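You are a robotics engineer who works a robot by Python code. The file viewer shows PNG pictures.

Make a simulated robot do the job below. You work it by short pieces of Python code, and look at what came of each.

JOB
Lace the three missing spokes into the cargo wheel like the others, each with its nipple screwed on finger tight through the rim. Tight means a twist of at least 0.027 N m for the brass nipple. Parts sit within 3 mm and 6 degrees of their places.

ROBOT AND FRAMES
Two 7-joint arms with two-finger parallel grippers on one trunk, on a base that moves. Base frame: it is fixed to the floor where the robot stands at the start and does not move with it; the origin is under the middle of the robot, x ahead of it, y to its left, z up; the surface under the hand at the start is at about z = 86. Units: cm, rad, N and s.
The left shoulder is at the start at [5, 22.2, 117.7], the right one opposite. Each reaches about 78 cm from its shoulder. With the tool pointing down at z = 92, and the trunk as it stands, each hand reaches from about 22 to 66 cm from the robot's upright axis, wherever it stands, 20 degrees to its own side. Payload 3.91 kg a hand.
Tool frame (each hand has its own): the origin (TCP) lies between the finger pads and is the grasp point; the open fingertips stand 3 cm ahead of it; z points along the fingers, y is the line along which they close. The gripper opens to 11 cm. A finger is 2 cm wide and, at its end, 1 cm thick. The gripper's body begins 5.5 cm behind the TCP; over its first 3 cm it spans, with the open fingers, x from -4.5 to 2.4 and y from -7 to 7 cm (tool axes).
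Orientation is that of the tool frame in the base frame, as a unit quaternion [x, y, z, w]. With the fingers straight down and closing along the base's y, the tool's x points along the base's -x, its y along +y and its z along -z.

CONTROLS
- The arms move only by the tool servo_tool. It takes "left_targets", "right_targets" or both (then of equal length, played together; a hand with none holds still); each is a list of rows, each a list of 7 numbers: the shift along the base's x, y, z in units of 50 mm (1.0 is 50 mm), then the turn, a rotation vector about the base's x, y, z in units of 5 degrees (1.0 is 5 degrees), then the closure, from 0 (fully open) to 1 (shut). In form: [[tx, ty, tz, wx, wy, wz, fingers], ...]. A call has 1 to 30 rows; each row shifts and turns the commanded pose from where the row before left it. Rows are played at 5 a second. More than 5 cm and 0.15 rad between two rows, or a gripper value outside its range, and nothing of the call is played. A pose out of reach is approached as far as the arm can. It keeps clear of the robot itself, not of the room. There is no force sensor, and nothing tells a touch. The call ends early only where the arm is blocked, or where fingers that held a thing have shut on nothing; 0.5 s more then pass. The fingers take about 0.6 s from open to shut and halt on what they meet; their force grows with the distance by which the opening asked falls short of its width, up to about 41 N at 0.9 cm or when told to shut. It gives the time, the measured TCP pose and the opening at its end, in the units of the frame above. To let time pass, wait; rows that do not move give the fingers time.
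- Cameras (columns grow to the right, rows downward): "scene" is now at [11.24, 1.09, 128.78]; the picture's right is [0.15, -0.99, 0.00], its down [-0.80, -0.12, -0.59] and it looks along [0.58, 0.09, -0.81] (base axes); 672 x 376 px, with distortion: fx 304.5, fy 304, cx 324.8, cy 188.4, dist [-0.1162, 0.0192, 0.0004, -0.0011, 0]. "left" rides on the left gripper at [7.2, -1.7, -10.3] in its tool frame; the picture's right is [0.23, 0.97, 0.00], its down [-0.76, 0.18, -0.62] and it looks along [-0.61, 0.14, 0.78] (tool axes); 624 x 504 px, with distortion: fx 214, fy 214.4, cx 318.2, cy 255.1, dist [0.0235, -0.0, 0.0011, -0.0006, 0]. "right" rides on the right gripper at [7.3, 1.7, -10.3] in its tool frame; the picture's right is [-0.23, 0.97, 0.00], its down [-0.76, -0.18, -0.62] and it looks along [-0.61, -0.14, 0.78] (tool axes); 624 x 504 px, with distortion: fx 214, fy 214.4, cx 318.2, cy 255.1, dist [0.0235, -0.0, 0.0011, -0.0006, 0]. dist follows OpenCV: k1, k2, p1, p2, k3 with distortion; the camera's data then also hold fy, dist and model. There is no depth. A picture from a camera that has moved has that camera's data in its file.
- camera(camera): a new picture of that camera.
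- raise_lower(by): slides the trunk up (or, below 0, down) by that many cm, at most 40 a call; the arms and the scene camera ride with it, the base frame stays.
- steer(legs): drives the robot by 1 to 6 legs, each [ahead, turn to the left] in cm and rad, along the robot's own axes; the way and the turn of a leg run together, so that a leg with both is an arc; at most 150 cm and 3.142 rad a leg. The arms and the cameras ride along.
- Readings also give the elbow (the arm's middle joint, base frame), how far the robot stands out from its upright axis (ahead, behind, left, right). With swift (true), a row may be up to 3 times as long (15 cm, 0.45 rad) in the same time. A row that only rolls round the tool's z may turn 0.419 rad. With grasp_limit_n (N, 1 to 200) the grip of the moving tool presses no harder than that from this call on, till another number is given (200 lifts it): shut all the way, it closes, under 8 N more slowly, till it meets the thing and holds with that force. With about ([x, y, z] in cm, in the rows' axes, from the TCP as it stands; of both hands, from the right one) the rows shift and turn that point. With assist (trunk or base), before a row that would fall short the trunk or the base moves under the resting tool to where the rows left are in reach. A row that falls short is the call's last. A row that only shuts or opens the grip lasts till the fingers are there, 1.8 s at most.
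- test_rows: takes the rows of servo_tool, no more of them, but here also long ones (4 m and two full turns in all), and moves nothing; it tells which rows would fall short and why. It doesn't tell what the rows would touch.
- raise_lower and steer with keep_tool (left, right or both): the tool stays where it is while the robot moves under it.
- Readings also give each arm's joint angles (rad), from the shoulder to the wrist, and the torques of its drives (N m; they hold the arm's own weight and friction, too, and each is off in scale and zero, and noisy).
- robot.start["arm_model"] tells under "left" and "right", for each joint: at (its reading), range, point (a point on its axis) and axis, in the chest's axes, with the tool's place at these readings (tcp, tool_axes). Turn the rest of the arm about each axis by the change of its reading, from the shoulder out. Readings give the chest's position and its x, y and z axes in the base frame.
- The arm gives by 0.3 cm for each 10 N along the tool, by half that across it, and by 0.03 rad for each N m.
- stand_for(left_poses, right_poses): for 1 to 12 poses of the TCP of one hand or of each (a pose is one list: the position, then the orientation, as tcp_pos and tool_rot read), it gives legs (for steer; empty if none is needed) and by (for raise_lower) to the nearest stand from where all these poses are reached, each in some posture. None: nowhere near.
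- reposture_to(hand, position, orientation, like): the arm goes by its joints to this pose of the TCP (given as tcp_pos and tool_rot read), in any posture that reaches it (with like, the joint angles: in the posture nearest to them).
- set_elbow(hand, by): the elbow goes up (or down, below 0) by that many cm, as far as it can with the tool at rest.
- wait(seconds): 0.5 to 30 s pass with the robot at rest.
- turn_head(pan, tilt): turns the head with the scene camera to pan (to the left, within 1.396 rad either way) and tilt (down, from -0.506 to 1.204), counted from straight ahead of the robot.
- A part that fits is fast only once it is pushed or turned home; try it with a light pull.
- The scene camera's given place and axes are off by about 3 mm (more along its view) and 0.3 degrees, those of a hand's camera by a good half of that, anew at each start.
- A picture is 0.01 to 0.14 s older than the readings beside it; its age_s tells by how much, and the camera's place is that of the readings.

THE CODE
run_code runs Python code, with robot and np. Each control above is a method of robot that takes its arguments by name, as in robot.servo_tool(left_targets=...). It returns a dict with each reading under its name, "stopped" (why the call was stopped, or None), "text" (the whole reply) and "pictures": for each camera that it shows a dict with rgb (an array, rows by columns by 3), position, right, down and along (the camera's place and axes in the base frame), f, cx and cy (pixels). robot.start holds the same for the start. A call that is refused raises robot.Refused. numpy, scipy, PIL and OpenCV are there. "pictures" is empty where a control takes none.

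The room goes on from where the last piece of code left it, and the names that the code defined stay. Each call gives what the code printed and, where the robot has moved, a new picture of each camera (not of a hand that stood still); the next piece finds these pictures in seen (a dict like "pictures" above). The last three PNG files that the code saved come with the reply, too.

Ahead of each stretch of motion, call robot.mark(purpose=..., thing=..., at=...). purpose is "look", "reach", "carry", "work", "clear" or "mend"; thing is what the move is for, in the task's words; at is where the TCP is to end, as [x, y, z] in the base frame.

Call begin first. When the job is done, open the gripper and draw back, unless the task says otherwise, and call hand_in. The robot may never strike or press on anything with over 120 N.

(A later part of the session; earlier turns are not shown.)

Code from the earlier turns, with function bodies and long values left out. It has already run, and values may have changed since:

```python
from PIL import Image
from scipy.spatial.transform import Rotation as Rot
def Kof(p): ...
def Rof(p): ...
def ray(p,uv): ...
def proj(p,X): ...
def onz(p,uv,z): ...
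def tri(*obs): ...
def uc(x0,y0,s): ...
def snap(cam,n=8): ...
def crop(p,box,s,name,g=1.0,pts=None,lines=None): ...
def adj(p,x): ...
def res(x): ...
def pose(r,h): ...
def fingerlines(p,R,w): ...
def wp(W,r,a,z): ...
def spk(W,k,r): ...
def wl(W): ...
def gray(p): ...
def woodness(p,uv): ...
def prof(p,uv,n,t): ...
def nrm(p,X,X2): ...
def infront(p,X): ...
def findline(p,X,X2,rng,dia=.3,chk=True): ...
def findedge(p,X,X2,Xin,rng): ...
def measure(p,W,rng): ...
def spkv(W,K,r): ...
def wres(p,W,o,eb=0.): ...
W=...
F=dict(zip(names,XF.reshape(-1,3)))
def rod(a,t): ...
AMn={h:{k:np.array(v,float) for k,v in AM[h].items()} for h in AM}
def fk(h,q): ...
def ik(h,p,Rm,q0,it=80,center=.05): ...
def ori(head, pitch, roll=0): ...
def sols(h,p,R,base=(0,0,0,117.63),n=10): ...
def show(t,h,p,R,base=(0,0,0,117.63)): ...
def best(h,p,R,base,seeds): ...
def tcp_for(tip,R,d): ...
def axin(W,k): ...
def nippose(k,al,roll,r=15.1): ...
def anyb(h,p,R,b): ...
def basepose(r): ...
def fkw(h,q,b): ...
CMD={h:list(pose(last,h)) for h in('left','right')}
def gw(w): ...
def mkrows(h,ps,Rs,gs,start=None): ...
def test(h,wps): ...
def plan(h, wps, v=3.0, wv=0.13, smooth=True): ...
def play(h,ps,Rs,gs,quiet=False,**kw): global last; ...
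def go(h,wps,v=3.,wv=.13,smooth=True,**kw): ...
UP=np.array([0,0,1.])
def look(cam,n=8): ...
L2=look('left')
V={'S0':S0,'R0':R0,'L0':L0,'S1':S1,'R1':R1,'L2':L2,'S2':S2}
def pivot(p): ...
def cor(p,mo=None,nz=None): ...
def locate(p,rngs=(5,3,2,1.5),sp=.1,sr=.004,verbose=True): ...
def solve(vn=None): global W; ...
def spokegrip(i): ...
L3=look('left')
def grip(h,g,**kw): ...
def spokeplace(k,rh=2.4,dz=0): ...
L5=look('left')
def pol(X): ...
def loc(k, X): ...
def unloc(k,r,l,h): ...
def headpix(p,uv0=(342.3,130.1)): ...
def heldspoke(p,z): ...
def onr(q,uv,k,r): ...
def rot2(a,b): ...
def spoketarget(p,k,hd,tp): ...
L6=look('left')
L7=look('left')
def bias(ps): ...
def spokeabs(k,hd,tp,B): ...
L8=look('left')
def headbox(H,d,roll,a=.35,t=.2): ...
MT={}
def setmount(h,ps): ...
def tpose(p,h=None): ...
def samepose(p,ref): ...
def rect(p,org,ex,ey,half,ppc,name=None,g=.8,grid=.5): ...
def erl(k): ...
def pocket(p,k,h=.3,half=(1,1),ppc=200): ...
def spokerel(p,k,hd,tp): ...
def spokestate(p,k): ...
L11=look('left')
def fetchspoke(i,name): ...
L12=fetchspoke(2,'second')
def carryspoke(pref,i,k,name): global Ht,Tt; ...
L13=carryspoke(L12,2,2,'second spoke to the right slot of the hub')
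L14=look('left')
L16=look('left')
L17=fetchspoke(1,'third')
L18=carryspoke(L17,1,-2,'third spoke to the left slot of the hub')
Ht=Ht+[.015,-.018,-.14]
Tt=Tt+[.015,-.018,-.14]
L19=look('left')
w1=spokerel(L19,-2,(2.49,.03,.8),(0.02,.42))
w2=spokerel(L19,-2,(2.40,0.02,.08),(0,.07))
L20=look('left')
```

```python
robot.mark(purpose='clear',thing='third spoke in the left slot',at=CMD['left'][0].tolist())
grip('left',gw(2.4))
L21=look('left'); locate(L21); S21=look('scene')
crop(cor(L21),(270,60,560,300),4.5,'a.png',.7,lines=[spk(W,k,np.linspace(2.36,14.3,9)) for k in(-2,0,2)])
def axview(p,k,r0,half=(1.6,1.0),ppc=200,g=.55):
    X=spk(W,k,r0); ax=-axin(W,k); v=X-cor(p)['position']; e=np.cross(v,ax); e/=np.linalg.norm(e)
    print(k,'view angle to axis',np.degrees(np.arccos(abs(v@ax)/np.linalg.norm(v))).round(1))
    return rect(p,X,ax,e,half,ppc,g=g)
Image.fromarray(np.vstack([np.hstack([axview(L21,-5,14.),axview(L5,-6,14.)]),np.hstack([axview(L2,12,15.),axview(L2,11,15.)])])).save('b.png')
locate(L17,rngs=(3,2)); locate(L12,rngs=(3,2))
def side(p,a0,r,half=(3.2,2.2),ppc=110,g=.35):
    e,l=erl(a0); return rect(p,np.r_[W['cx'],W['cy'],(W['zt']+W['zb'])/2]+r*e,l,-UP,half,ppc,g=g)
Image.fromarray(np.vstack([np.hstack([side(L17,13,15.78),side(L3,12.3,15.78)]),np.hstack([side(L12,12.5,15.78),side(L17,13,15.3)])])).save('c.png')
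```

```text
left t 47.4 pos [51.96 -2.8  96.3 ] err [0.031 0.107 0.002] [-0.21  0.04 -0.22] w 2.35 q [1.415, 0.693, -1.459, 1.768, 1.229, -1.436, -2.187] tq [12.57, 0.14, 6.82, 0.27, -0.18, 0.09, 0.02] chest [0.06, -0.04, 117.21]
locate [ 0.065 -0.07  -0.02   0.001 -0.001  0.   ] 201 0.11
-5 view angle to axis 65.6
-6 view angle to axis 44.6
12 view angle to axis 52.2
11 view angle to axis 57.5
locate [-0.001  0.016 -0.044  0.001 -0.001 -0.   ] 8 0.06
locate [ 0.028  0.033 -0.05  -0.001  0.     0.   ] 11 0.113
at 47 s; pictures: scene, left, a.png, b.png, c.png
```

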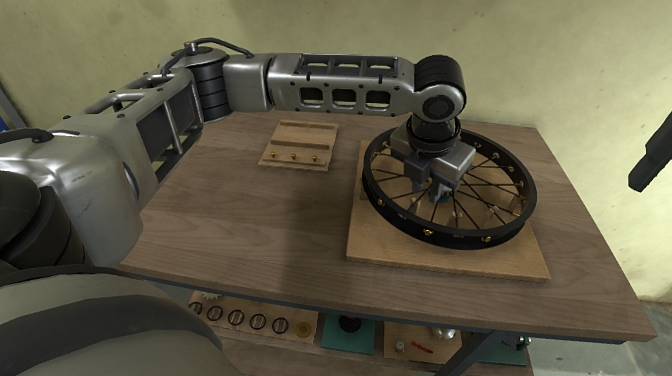

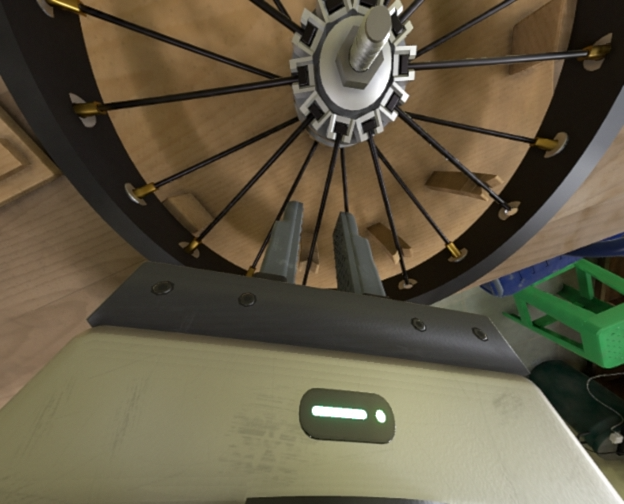

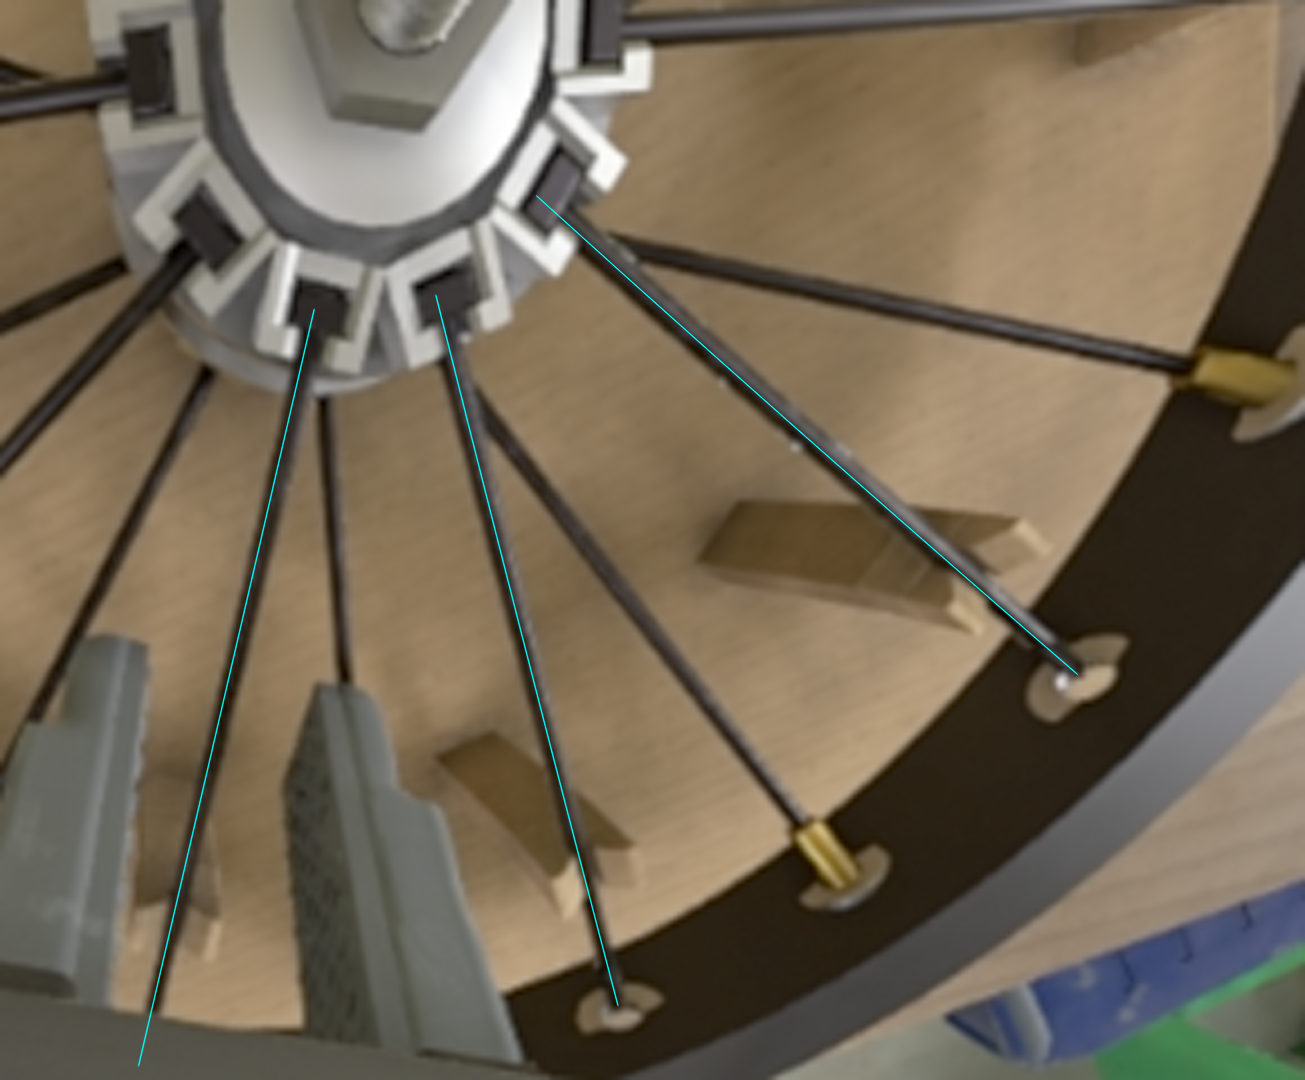

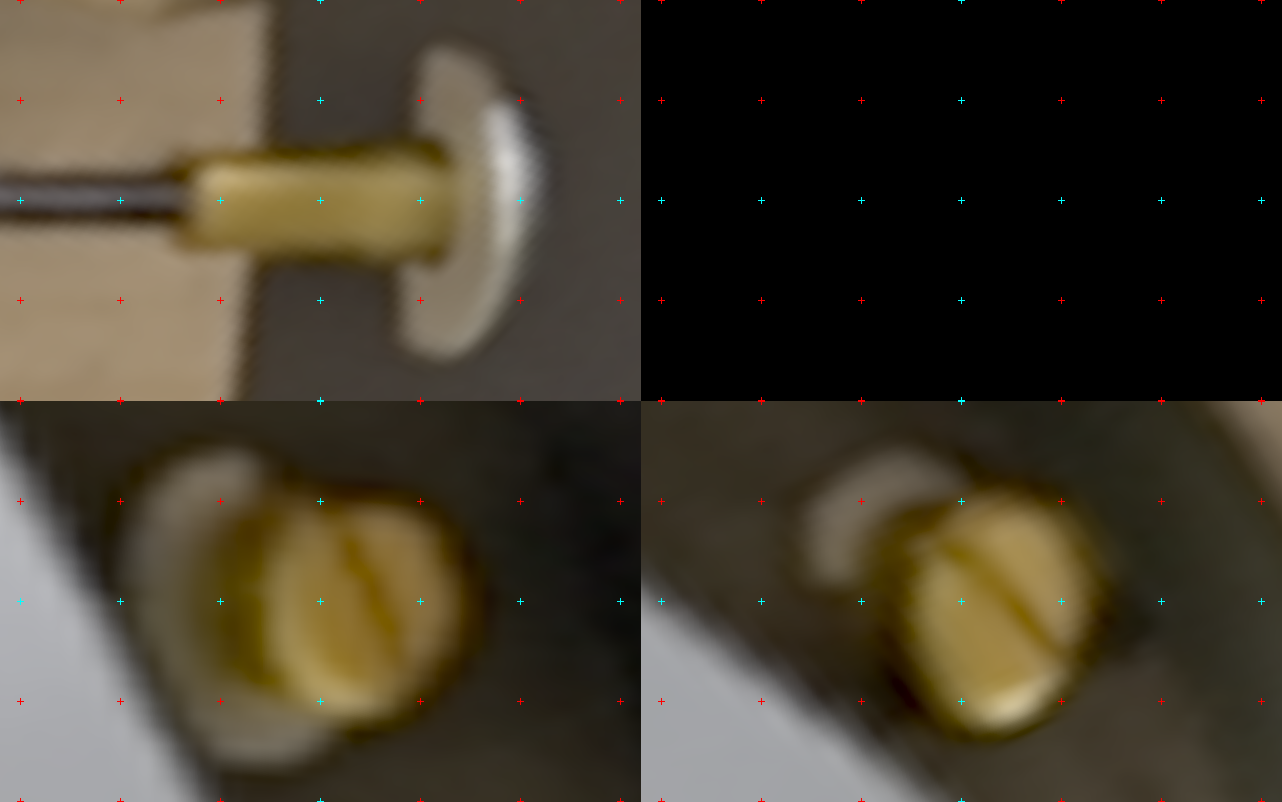

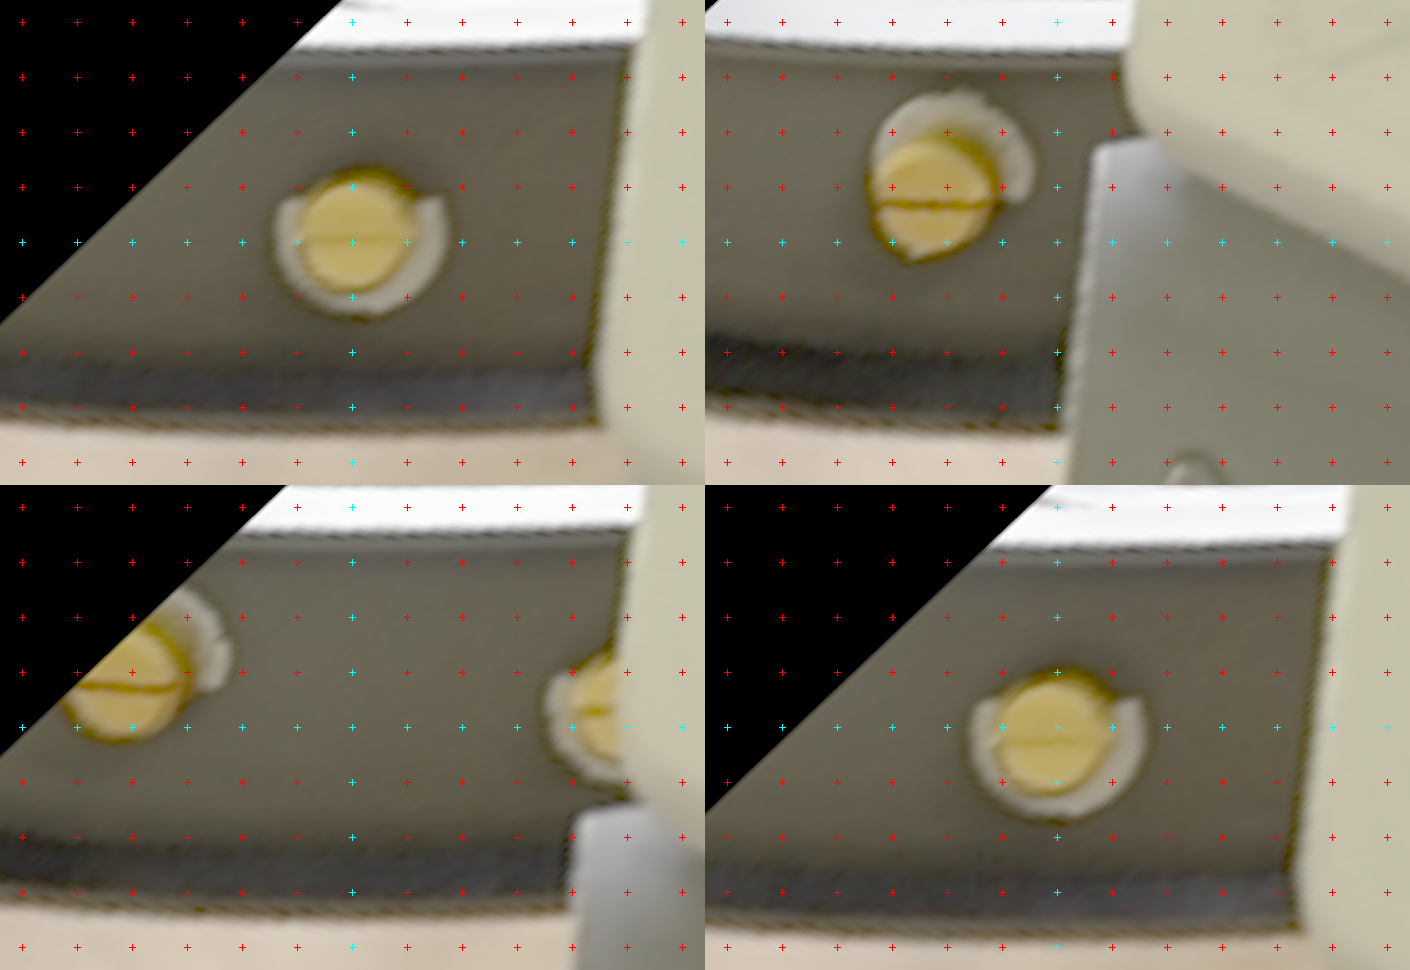

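```python
V.update(L11=L11,L16=L16,L21=L21,L13=L13,L18=L18)
solve()
for p in(L6,L7,L8,L14,L19): locate(p,verbose=False)
setmount('left',[L2,L3,L5,L6,L7,L8,L11,L13,L14,L16,L18,L19,L21]); print(MT['left'][0])
for n in('n1','n2','n3','b1','y1','y2','y3','bc1','tc1','tc2'): print(n,F[n])
AL=np.degrees(np.arctan(W['su']))
NT=np.array([0.1,0,2.52])   # centre of the head's outer face, tool frame
NA=np.array([np.sin(np.radians(AL)),0,np.cos(np.radians(AL))])
def nippose(k,r,roll=0,nt=None):
    nt=NT if nt is None else nt
    R=Rot.from_rotvec(axin(W,k)*np.radians(roll))*ori(np.degrees(W['phi'])-180+18*k,0); return spk(W,k,r)-R.apply(nt),R
def nippick(X,hd):
    R=ori(hd,90+AL); return np.array(X)-R.apply(NT),R
c,R=CMD['left']
for n in('n1','n2','n3'):
  for k in(-2,0):
    for hd in(10,35):
        a,Ra=nippick([F[n][0],F[n][1],88.75],hd); e,Re=nippose(k,19)
        w=[(c+5*UP,R),(a+[-3,-4,10],Ra),(a+3*UP,Ra),(a,Ra),(a+[-3,0,8],Ra),((a+e)/2+[0,3,10],Rot.concatenate([Ra,Re]).mean()),(e+3*UP,Re),(e,Re),nippose(k,16),nippose(k,15.4,-30),nippose(k,15.4,30)]
        print(n,k,hd,test('left',w))
```

```text
{'cx': 59.7195, 'cy': -6.6167, 'phi': 3.3157, 'zu': 95.2549, 'su': 0.1473, 'zl': 90.5162, 'sl': -0.1479, 'ri': 14.5447, 'ro': 15.7911, 'zt': 94.7209, 'zb': 91.1039}
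sd [0.035 0.034 0.001 0.102 0.002 0.102 0.001 0.019 0.02  0.102 0.102]
{'scene': array([ 0.324,  0.111,  0.301, -0.003,  0.005,  0.001]), 'left': array([ 0.024, -0.06 ,  0.201, -0.001, -0.   , -0.001]), 'right': array([ 0.092,  0.179, -0.197, -0.003,  0.002,  0.002])} {'scene': np.float64(-0.10921850184525647), 'left': np.float64(-0.25102199841004935), 'right': np.float64(-0.25581589976232993)}
sd [0.072 0.083 0.103 0.001 0.001 0.001 0.033 0.057 0.091 0.001 0.001 0.001 0.066 0.086 0.098 0.002 0.001 0.001]
{'S0': [-0.004, 0.013, 0.014, -0.0, -0.0, -0.0], 'R0': [-0.041, 0.004, 0.059, 0.002, -0.001, -0.0], 'L0': [0.004, 0.03, 0.048, 0.002, -0.001, 0.001], 'S1': [0.007, -0.016, -0.007, -0.0, 0.0, 0.0], 'R1': [0.045, -0.009, -0.024, -0.001, -0.001, 0.0], 'L2': [-0.03, -0.004, -0.021, -0.001, 0.002, 0.0], 'S2': [0.012, -0.006, -0.018, -0.0, 0.0, -0.0], 'L5': [-0.038, 0.029, 0.001, 0.001, 0.0, 0.0], 'L3': [0.034, -0.024, 0.06, -0.002, 0.001, 0.0], 'L11': [-0.007, 0.057, -0.023, -0.001, 0.0, -0.001], 'L16': [-0.004, -0.002, -0.011, 0.001, -0.001, -0.001], 'L21': [0.048, -0.054, 0.012, 0.001, -0.0, 0.001], 'L13': [-0.012, 0.003, 0.01, 0.003, -0.0, 0.0], 'L18': [-0.013, -0.022, -0.1, 0.001, -0.001, 0.0]}
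[-0.067 -0.526 12.555]
n1 [60.298 30.132 88.452]
n2 [61.067 25.42  88.533]
n3 [61.942 20.694 88.579]
b1 [61.488 18.19  87.539]
y1 [57.724 32.891 86.734]
y2 [60.422 17.198 86.699]
y3 [80.091 20.751 86.708]
bc1 [40.062  7.059 87.623]
tc1 [24.97  50.601 85.485]
tc2 [ 41.386 -43.337  85.917]
n1 -2 10 left hand would fall short: row 7, 8, 9, 10 (row 7: joint 4 at its end (1 is at the shoulder); short by 15.2 cm and 0.663 rad; another posture of the arm reaches the last pose; with assist the robot looks for a place from which the rows are in reach)
n1 -2 35 left hand would fall short: row 7, 8, 9, 10 (row 7: joint 4 at its end (1 is at the shoulder); short by 16.1 cm and 0.768 rad; another posture of the arm reaches the last pose; with assist the robot looks for a place from which the rows are in reach)
n1 0 10 left hand would fall short: row 7, 8, 9, 10, 11 (row 7: joint 2, 6 at its end (1 is at the shoulder); short by 2.2 cm and 0.07 rad; another posture of the arm reaches the last pose; with assist the robot looks for a place from which the rows are in reach)
n1 0 35 left hand would fall short: row 7, 8, 9, 10, 11 (row 7: joint 2, 6 at its end (1 is at the shoulder); short by 2.3 cm and 0.07 rad; another posture of the arm reaches the last pose; with assist the robot looks for a place from which the rows are in reach)
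n2 -2 10 left hand would fall short: row 7, 8 (row 7: joint 4 at its end (1 is at the shoulder); short by 13.5 cm and 0.646 rad; another posture of the arm reaches the last pose; with assist the robot looks for a place from which the rows are in reach)
n2 -2 35 left hand would fall short: row 7, 8, 9 (row 7: joint 4 at its end (1 is at the shoulder); short by 14.4 cm and 0.733 rad; another posture of the arm reaches the last pose; with assist the robot looks for a place from which the rows are in reach)
n2 0 10 left hand would fall short: row 7, 8, 9, 10, 11 (row 7: joint 2, 6 at its end (1 is at the shoulder); short by 2.1 cm and 0.07 rad; another posture of the arm reaches the last pose; with assist the robot looks for a place from which the rows are in reach)
n2 0 35 left hand would fall short: row 7, 8, 9, 10, 11 (row 7: joint 2, 6 at its end (1 is at the shoulder); short by 2.1 cm and 0.07 rad; another posture of the arm reaches the last pose; with assist the robot looks for a place from which the rows are in reach)
n3 -2 10 left hand would fall short: row 7, 8 (row 7: joint 4 at its end (1 is at the shoulder); short by 11.6 cm and 0.611 rad; another posture of the arm reaches the last pose; with assist the robot looks for a place from which the rows are in reach)
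n3 -2 35 left hand would fall short: row 7, 8 (row 7: joint 4 at its end (1 is at the shoulder); short by 12.2 cm and 0.681 rad; another posture of the arm reaches the last pose; with assist the robot looks for a place from which the rows are in reach)
n3 0 10 left hand would fall short: row 7, 8, 9, 10, 11 (row 7: joint 2, 6 at its end (1 is at the shoulder); short by 1.9 cm and 0.07 rad; another posture of the arm reaches the last pose; with assist the robot looks for a place from which the rows are in reach)
n3 0 35 left hand would fall short: row 7, 8, 9, 10, 11 (row 7: joint 2, 6 at its end (1 is at the shoulder); short by 2.0 cm and 0.07 rad; another posture of the arm reaches the last pose; with assist the robot looks for a place from which the rows are in reach)
at 47 s; pictures: scene
```

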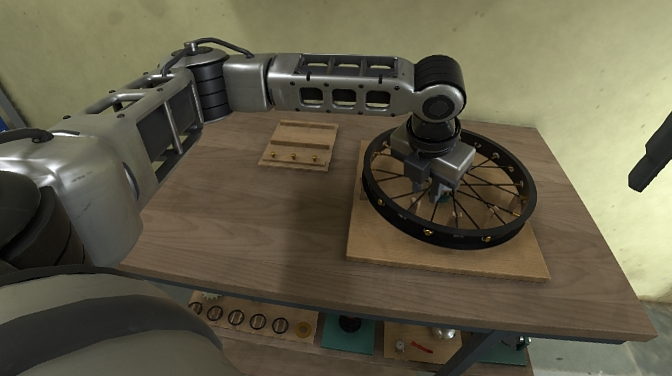

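```python
def pk2(w1,w2,u,v):
    # angles t1,t2 with R(w1,t1)R(w2,t2)u=v
    d=w1@w2; al=(d*(w2@u)-w1@v)/(d*d-1); be=(d*(w1@v)-w2@u)/(d*d-1); c=np.cross(w1,w2)
    g2=(u@u-al*al-be*be-2*al*be*d)/(c@c)
    if g2<0: return []
    return [(pk1(w1,z,v),pk1(w2,u,z)) for z in(al*w1+be*w2+s*np.sqrt(g2)*c for s in(1,-1))]
def pk1(w,u,v):
    u=u-w*(w@u); v=v-w*(w@v); return np.arctan2(w@np.cross(u,v),u@v)
def sph(ax,R):
    out=[]
    for t1,t2 in pk2(ax[0],ax[1],ax[2],R@ax[2]):
        R3=(rod(ax[0],t1)@rod(ax[1],t2)).T@R; out.append([t1,t2,pk1(ax[2],ax[1],R3@ax[1])])
    return out
wrap=lambda a:(a+np.pi)%(2*np.pi)-np.pi
from scipy.optimize import brentq
def manifold(h,p,R,b,step=8):
    m=AMn[h]; B=Rot.from_rotvec([0,0,b[2]]); c=np.array([b[0],b[1],b[3]]); pl=B.inv().apply(np.array(p)-c); Rt=(B.inv()*R).as_matrix()@m['tool_axes']
    S,E,Wr=m['point'][1],m['point'][3],m['point'][5]; Wt=pl+Rt@(Wr-m['tcp']); lo,hi=m['range'].T
    wr=lambda q4:E+rod(m['axis'][3],q4-m['at'][3])@(Wr-E)
    try: q4=brentq(lambda q:np.linalg.norm(wr(q)-S)-np.linalg.norm(Wt-S),.03,2.9)
    except ValueError: return []
    R0_=rot2(wr(q4)-S,Wt-S).as_matrix(); u=(Wt-S)/np.linalg.norm(Wt-S); out=[]
    for ps in np.radians(np.arange(0,360,step)):
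        Rs=rod(u,ps)@R0_; Rw=(Rs@rod(m['axis'][3],q4-m['at'][3])).T@Rt; El=S+Rs@(E-S)
        seg=np.linspace(El,Wt,8); clr=np.hypot(seg[:,0],seg[:,1]).min()
        for a in sph(m['axis'][:3],Rs):
            for w in sph(m['axis'][4:],Rw):
                q=wrap(m['at']+np.r_[a,q4-m['at'][3],w]); mg=np.minimum(q-lo,hi-q).min()
                if mg>0: out.append((mg,clr,q,B.apply(El)+c))
    return out
def bestm(h,p,R,b,clr=19):
    o=[x for x in manifold(h,p,R,b) if x[1]>clr and x[2][1]<1.5]
    return max(o,key=lambda x:x[0]) if o else None
def fm(o): return '---' if o is None else '%.2f clr%.0f q%s el%s'%(o[0],o[1],o[2].round(1),o[3].round(0))
for bz in(117.6,123.8):
  for hd in(-20,-5,10,25,40,55):
    b=(0,0,np.radians(hd),bz); print('== hd',hd,'z',bz)
    for h,k in(('left',-2),('left',0),('right',-2),('right',0),('right',2)):
        o=bestm(h,*nippose(k,17),b)
        if o: print('  ',h,k,fm(o))
    for h in('left','right'):
        print('   pick',h,[ (lambda o:round(float(o[0]),2) if o else None)(bestm(h,*nippick(F[n],10 if h=='left' else 40),b[:3]+(114,))) for n in('n1','n2','n3')]) if bz<120 else None
```

```text
== hd -20 z 117.6
   left -2 0.28 clr19 q[-0.5 -0.1 -0.1  2.2  0.4 -0.1  2.6] el[-2. 21. 91.]
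   left 0 0.38 clr19 q[ 0.2 -0.  -1.   1.7 -1.4 -1.6 -1.8] el[17. 15. 88.]
   right -2 0.07 clr20 q[ 0.6 -0.3 -1.6  1.2 -1.  -1.7 -1.6] el[ 15. -17.  94.]
   right 0 0.57 clr26 q[ 1.1  0.4 -2.   1.9 -0.8 -1.3 -1.2] el[ 17. -40. 103.]
   right 2 0.99 clr43 q[ 0.7  0.7 -1.1  1.5 -0.3  0.4 -2. ] el[  6. -44.  99.]
   pick left [0.49, 0.51, 0.52]
   pick right [None, None, None]
== hd -5 z 117.6
   left -2 0.43 clr23 q[-0.2  0.2 -0.5  2.1 -0.7 -0.3 -2.4] el[ 2. 27. 89.]
   left 0 0.29 clr20 q[ 0.4 -0.1 -1.4  1.5 -1.2 -1.6 -1.7] el[18. 15. 91.]
   right -2 0.24 clr20 q[ 0.4 -0.2 -1.3  1.4 -1.2 -1.7 -1.7] el[ 16. -17.  91.]
   right 0 0.41 clr26 q[ 1.1  0.6 -2.1  2.1 -0.8 -1.5 -1.2] el[ 24. -40. 104.]
   right 2 0.77 clr45 q[ 0.3  0.9 -0.7  1.7 -0.1  0.4 -2.2] el[  8. -46. 100.]
   pick left [0.48, 0.48, 0.37]
   pick right [None, None, None]
== hd 10 z 117.6
   left -2 0.59 clr24 q[ 0.1  0.3 -0.9  1.9 -0.7 -0.4 -2.2] el[ 4. 29. 89.]
   left 0 0.12 clr20 q[ 0.6 -0.3 -1.7  1.3 -0.9 -1.7 -1.6] el[18. 15. 94.]
   right -2 0.34 clr20 q[ 0.2 -0.1 -1.   1.6 -1.5 -1.7 -1.8] el[ 15. -16.  89.]
   right 0 0.28 clr26 q[ 0.9  0.9 -2.   2.2 -1.  -1.7 -1.2] el[ 28. -39. 104.]
   right 2 0.61 clr48 q[ 0.4  1.4 -1.2  1.9 -2.  -0.7 -0. ] el[ 17. -49. 112.]
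   pick left [None, None, None]
   pick right [None, None, None]
== hd 25 z 117.6
   left -2 0.64 clr27 q[ 0.7  0.2 -1.6  1.7 -0.9 -0.6 -1.5] el[11. 35. 96.]
   right -2 0.31 clr20 q[ 0.   0.  -0.8  1.8 -1.6 -1.7 -1.8] el[ 16. -17.  88.]
   right 0 0.17 clr26 q[ 0.4  1.1 -1.6  2.3 -1.1 -1.7 -1.2] el[ 30. -39. 103.]
   right 2 0.53 clr33 q[-0.6  0.3  0.7  2.   2.1 -0.8  1.6] el[  4. -33.  93.]
   pick left [None, None, None]
   pick right [None, None, None]
== hd 40 z 117.6
   left -2 0.41 clr25 q[ 0.7  0.  -1.6  1.6 -0.9 -0.4 -1.5] el[ 5. 31. 95.]
   right -2 0.28 clr21 q[-0.2  0.1 -0.6  2.  -1.6 -1.7 -1.8] el[ 17. -17.  88.]
   right 0 0.12 clr26 q[-0.4  1.2 -1.   2.4 -1.3 -1.8 -1.2] el[ 33. -37. 105.]
   right 2 0.42 clr28 q[-0.7  0.   1.   2.   2.2 -1.   1.5] el[  5. -28.  95.]
   pick left [None, None, None]
   pick right [None, None, None]
== hd 55 z 117.6
   left -2 0.19 clr22 q[ 0.6 -0.2 -1.6  1.4 -0.9 -0.2 -1.6] el[ 1. 26. 94.]
   right -2 0.37 clr20 q[-0.4 -0.  -0.3  2.1 -1.7 -1.6 -1.7] el[ 14. -16.  90.]
   right 0 0.06 clr26 q[-1.1  1.  -0.5  2.4 -1.5 -1.9 -1. ] el[ 34. -34. 109.]
   right 2 0.24 clr19 q[-0.2 -0.2  1.9  1.9  1.8 -1.7  1.8] el[ 16. -12.  88.]
   pick left [None, None, None]
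   pick right [0.32, 0.49, 0.53]
== hd -20 z 123.8
   left -2 0.51 clr24 q[-0.5  0.2 -0.3  2.  -1.9 -0.2 -1.2] el[ 3. 28. 97.]
   left 0 0.39 clr19 q[ 0.2 -0.  -1.1  1.5 -1.4 -1.6 -1.6] el[17. 15. 95.]
   right -2 0.02 clr20 q[ 0.6 -0.4 -1.7  1.  -0.9 -1.7 -1.3] el[ 15. -15. 101.]
   right 0 0.77 clr26 q[ 0.7  0.4 -1.7  1.7 -1.1 -1.  -1.3] el[ 10. -38. 102.]
   right 2 0.90 clr40 q[ 0.5  0.5 -0.9  1.3 -0.5  0.6 -2. ] el[  6. -39. 101.]
== hd -5 z 123.8
   left -2 0.64 clr24 q[-0.2  0.2 -0.5  1.9 -1.5 -0.2 -1.5] el[ 3. 28. 95.]
   left 0 0.28 clr21 q[ 0.5 -0.1 -1.5  1.3 -1.1 -1.7 -1.5] el[20. 15. 98.]
   right -2 0.23 clr21 q[ 0.5 -0.2 -1.5  1.2 -1.1 -1.8 -1.4] el[ 17. -17.  98.]
   right 0 0.62 clr26 q[ 0.7  0.6 -1.8  1.9 -1.  -1.3 -1.2] el[ 19. -39. 105.]
   right 2 0.97 clr41 q[ 0.1  0.7 -0.5  1.5 -0.6  0.6 -1.9] el[  6. -40. 100.]
== hd 10 z 123.8
   left -2 0.79 clr27 q[ 0.4  0.4 -1.3  1.7 -1.3 -0.6 -1.3] el[10. 35. 98.]
   left 0 0.08 clr19 q[ 0.5 -0.3 -1.7  1.1 -1.  -1.6 -1.4] el[ 17.  14. 100.]
   right -2 0.33 clr20 q[ 0.2 -0.1 -1.1  1.4 -1.4 -1.7 -1.6] el[ 15. -17.  95.]
   right 0 0.50 clr26 q[ 0.5  0.8 -1.7  2.  -1.1 -1.5 -1.2] el[ 23. -39. 105.]
   right 2 0.81 clr48 q[ 0.7  1.3 -1.6  1.7 -2.  -0.9 -0.1] el[ 20. -47. 115.]
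== hd 25 z 123.8
   left -2 0.60 clr26 q[ 0.6  0.2 -1.5  1.5 -1.3 -0.6 -1.2] el[ 8. 33. 99.]
   right -2 0.38 clr19 q[-0.  -0.  -0.7  1.6 -1.6 -1.6 -1.6] el[ 14. -16.  94.]
   right 0 0.41 clr26 q[-0.   1.  -1.2  2.1 -1.3 -1.5 -1.2] el[ 24. -39. 105.]
   right 2 0.73 clr48 q[-0.3  1.5 -0.9  1.8 -1.9 -1.1 -0.2] el[ 26. -45. 119.]
== hd 40 z 123.8
   left -2 0.38 clr24 q[ 0.6 -0.  -1.5  1.3 -1.5 -0.3 -1.1] el[ 3. 28. 99.]
   right -2 0.34 clr20 q[-0.2  0.  -0.5  1.8 -1.6 -1.7 -1.6] el[ 15. -17.  94.]
   right 0 0.36 clr26 q[-0.6  0.9 -0.7  2.2 -1.4 -1.6 -1.1] el[ 26. -38. 108.]
   right 2 0.44 clr28 q[-0.7  0.   0.9  1.8  2.3 -1.   1.3] el[  6. -28. 100.]
== hd 55 z 123.8
   left -2 0.16 clr20 q[ 0.5 -0.2 -1.5  1.1 -2.4 -0.2 -0.2] el[-0. 23. 99.]
   right -2 0.30 clr21 q[-0.4  0.  -0.3  1.9 -1.6 -1.7 -1.5] el[ 16. -17.  96.]
   right 0 0.18 clr26 q[-0.9  0.9 -0.6  2.1 -1.4 -1.8 -0.9] el[ 32. -33. 111.]
   right 2 0.28 clr26 q[-0.8 -0.1  1.1  1.7  2.4 -1.1  1.2] el[  8. -25. 103.]
at 47 s; pictures: none, as the robot has not moved
```

```python
c,R=CMD['left']
robot.mark(purpose='clear',thing='third spoke in the left slot',at=(c+6*UP).tolist())
r=robot.raise_lower(by=6.0); last=r; print(r['text'])
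for h in CMD: CMD[h][0]=CMD[h][0]+6*UP
L22=look('left'); locate(L22); print('dev',tpose(L22)[0]-CMD['left'][0])
c,R=CMD['left']
for n in('n1','n2'):
  for k in(-2,0):
    for hd in(10,40):
      for mid in([0,3,10],[4,-5,6],[-6,10,4]):
        a,Ra=nippick([F[n][0],F[n][1],88.75],hd); e,Re=nippose(k,19)
        w=[(a+[-3,-4,10],Ra),(a+3*UP,Ra),(a,Ra),(a+[-1,0,5],Ra),((a+e)/2+mid,Rot.concatenate([Ra,Re]).mean()),(e+1*UP,Re),(e,Re),nippose(k,16),nippose(k,15.4,-30),nippose(k,15.4,30)]
        print(n,k,hd,mid,test('left',w)[:150])
```

```text
clock: 48.7
left_tcp_pos: [51.93, -2.99, 102.15]
left_tool_rot: [0.963, -0.228, 0.136, 0.034]
left_grip_width: 2.35
left_joint angles: [1.422, 0.693, -1.466, 1.768, 1.232, -1.433, -2.185]
left_joint torques: [12.86, 1.26, 6.86, 0.37, -0.18, 0.07, -0.09]
left_elbow: [40.38, 27.58, 119.94]
right_tcp_pos: [33.13, -23.14, 123.99]
right_tool_rot: [0.173, 0.985, 0.002, -0.001]
right_grip_width: 10.99
right_joint angles: [2.244, 0.553, -1.758, 1.735, -0.981, 1.656, -1.983]
right_joint torques: [11.18, -0.51, 6.09, -2.96, 0.11, -0.12, 0.09]
right_elbow: [12.15, -42.65, 139.46]
trunk travel left (down, up): [-47.5, 0.8]
robot x, y, heading: [0.36, -0.16, -0.338]
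stands out: [56.5, 29.3, 46.0, 42.6]
chest position: [0.04, 0.0, 123.3]
chest axes: [[0.9418, -0.3361, -0.0002], [0.3361, 0.9418, 0.0], [0.0002, -0.0001, 1.0]]
head pan, tilt: [0.679, 0.75]
locate [-0.015  0.114 -0.102  0.    -0.     0.001] 309 0.099
dev [ 0.002  0.022 -0.079]
n1 -2 10 [0, 3, 10] every row is in reach
n1 -2 10 [4, -5, 6] every row is in reach
n1 -2 10 [-6, 10, 4] every row is in reach
n1 -2 40 [0, 3, 10] every row is in reach
n1 -2 40 [4, -5, 6] every row is in reach
n1 -2 40 [-6, 10, 4] every row is in reach
n1 0 10 [0, 3, 10] every row is in reach
n1 0 10 [4, -5, 6] every row is in reach
n1 0 10 [-6, 10, 4] every row is in reach
n1 0 40 [0, 3, 10] every row is in reach
n1 0 40 [4, -5, 6] every row is in reach
n1 0 40 [-6, 10, 4] every row is in reach
n2 -2 10 [0, 3, 10] every row is in reach
n2 -2 10 [4, -5, 6] every row is in reach
n2 -2 10 [-6, 10, 4] every row is in reach
n2 -2 40 [0, 3, 10] every row is in reach
n2 -2 40 [4, -5, 6] every row is in reach
n2 -2 40 [-6, 10, 4] every row is in reach
n2 0 10 [0, 3, 10] every row is in reach
n2 0 10 [4, -5, 6] every row is in reach
n2 0 10 [-6, 10, 4] every row is in reach
n2 0 40 [0, 3, 10] left hand would fall short: row 6, 7, 8, 9, 10 (row 6: joint 3, 6 at its end (1 is at the shoulder); short by 3.5 cm and 0.122 rad; another posture of
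n2 0 40 [4, -5, 6] every row is in reach
n2 0 40 [-6, 10, 4] every row is in reach
at 49 s; pictures: scene, right, left
```

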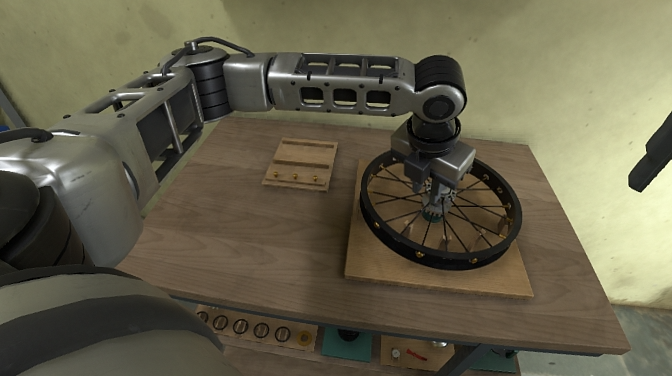

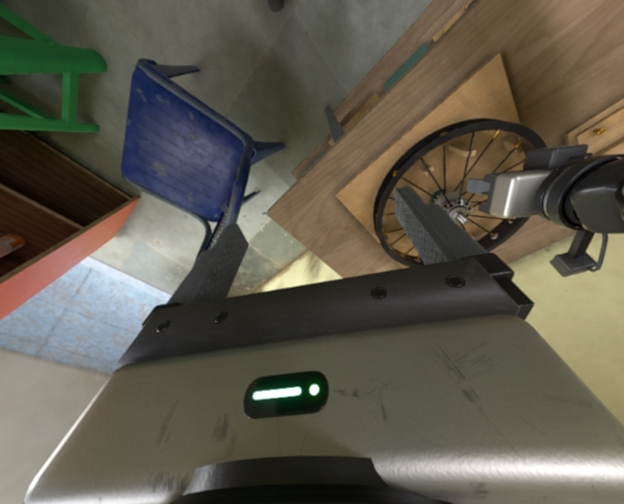

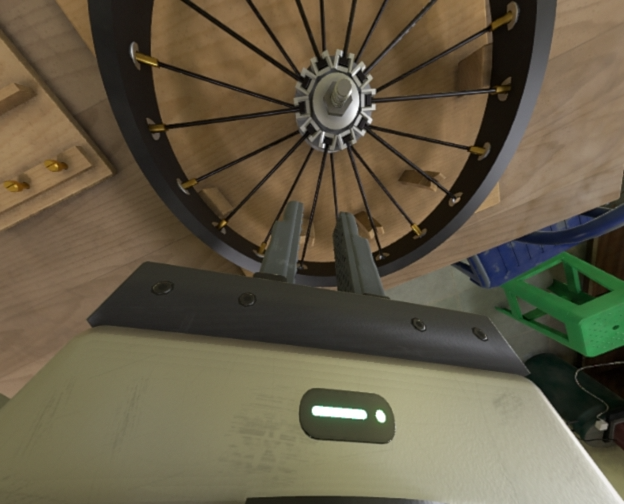

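```python
a,Ra=nippick([F['n1'][0],F['n1'][1],88.72],20)
robot.mark(purpose='reach',thing='first nipple on the tray',at=a.tolist())
go('left',[(a+[-2,-5,8],Ra,gw(2.6),4),(a+[0,0,3.5],Ra,None,2.5),(a+1.6*UP,Ra,None,1)])
L23=look('left'); locate(L23,rngs=(3,2,1.5)); print('dev',tpose(L23)[0]-CMD['left'][0])
def circ(c,ax,r,n=40):
    ax=np.array(ax,float); ax/=np.linalg.norm(ax); e=np.cross(ax,[.3,.5,.81]); e/=np.linalg.norm(e); f=np.cross(ax,e); t=np.linspace(0,2*np.pi,n)
    return np.array(c)+r*(np.cos(t)[:,None]*e+np.sin(t)[:,None]*f)
ND=dict(R=.6,th=.45,r=.28,L=1.95)
def niplines(top,ax):
    top=np.array(top,float); ax=np.array(ax,float)
    return [circ(top,ax,ND['R']),circ(top+ND['th']*ax,ax,ND['R']),circ(top+1.15*ax,ax,ND['r']),circ(top+ND['L']*ax,ax,ND['r'])]
Ls=sum([niplines([F[n][0],F[n][1],88.72],-UP) for n in('n1','n2','n3')],[])
Image.fromarray(np.vstack([crop(cor(L23),(275,165,475,255),6.5,None,.7,lines=l) for l in(None,Ls+fingerlines(*tpose(L23),last['left_grip_width']))])).save('a.png')
```

```text
left t 52.0 pos [60.37 30.42 92.89] err [-0.18   0.196  0.062] [ 0.17  0.15 -0.03] w 2.67 q [1.218, 1.035, -1.396, 0.977, 1.581, -1.484, -2.527] tq [10.8, 4.14, 5.26, -0.05, 0.0, -0.05, 0.04] chest [0.02, 0.02, 123.31]
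locate [ 0.016  0.077 -0.139 -0.004  0.003  0.001] 20 0.127
dev [-0.075  0.167  0.002]
at 52 s; pictures: scene, left, a.png
```

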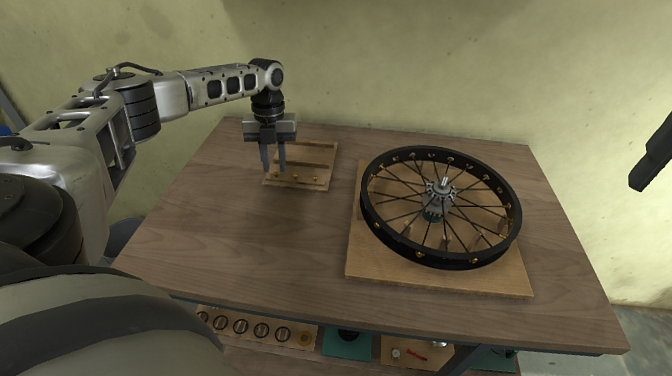

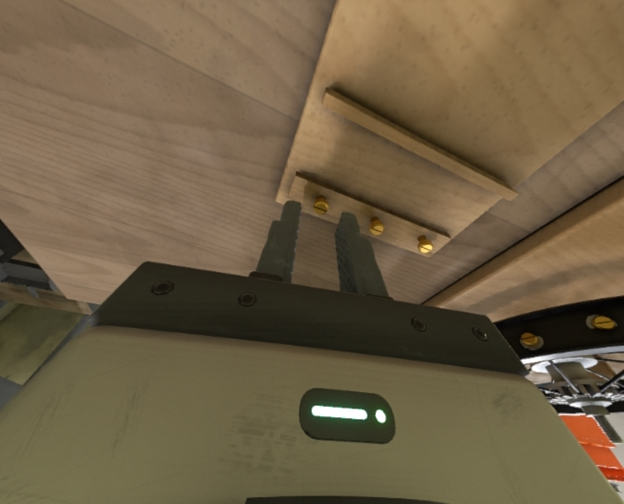

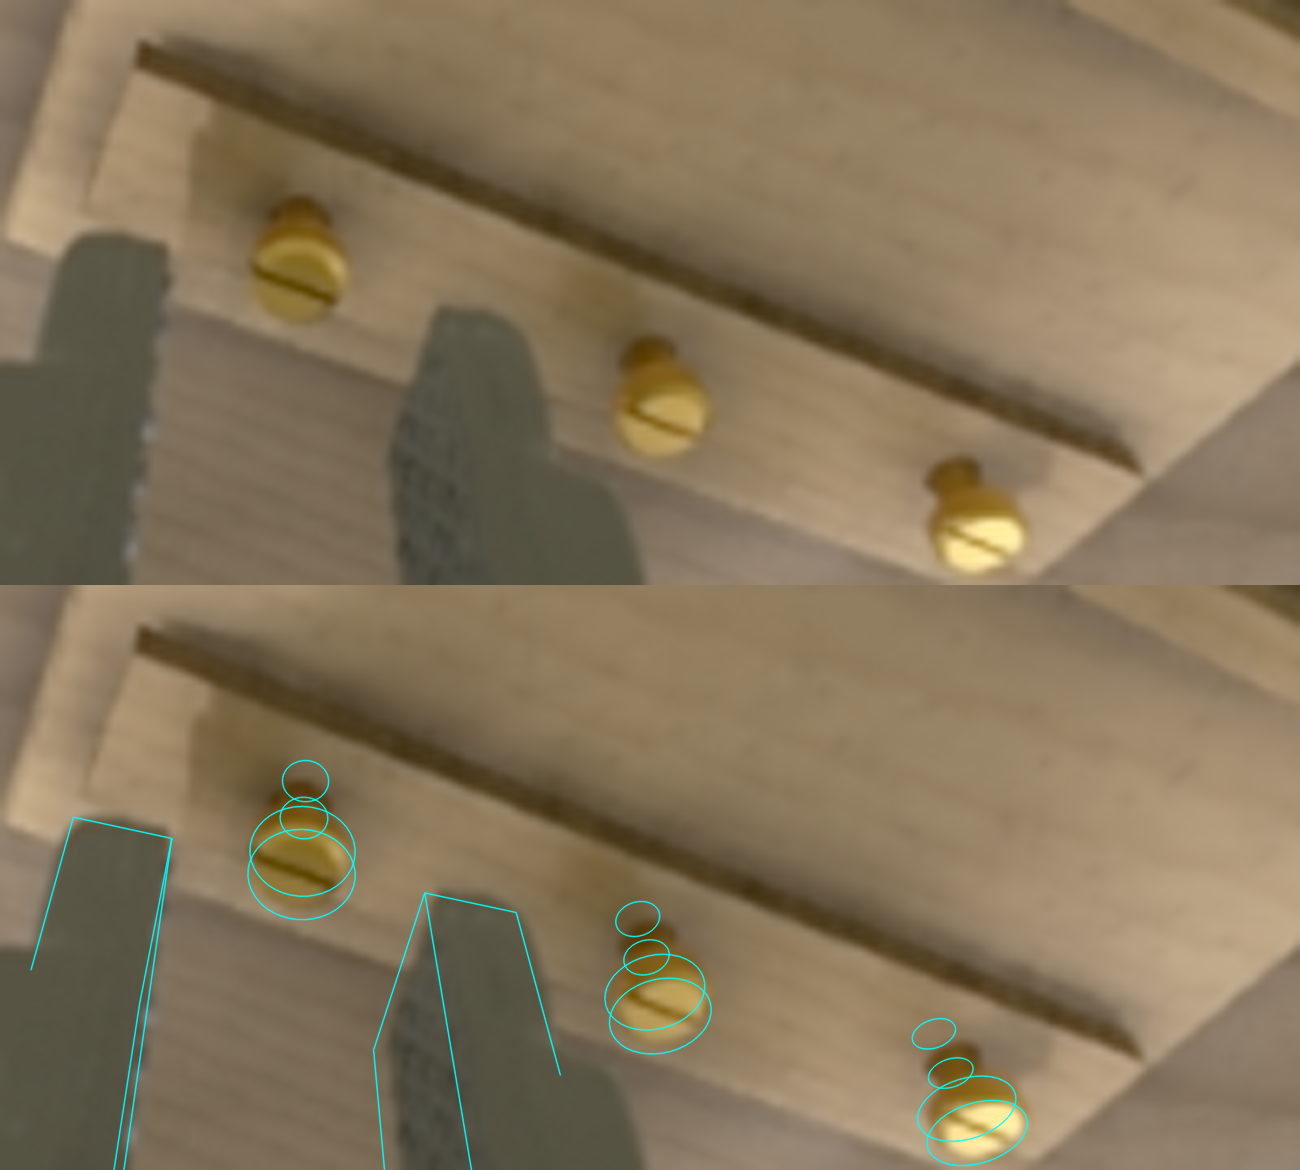

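```python
crop(L22,(0,135,125,215),10,'a.png',.7)
S23=look('scene'); locate(S23)
crop(cor(S23),(250,140,340,200),14,'b.png',.7,lines=fingerlines(*tpose(L23),last['left_grip_width']))
crop(L23,(270,175,380,275),11,'c.png',.5)
```

```text
locate [ 0.007 -0.001 -0.055 -0.001 -0.    -0.   ] 407 0.071
at 52 s; pictures: a.png, b.png, c.png
```

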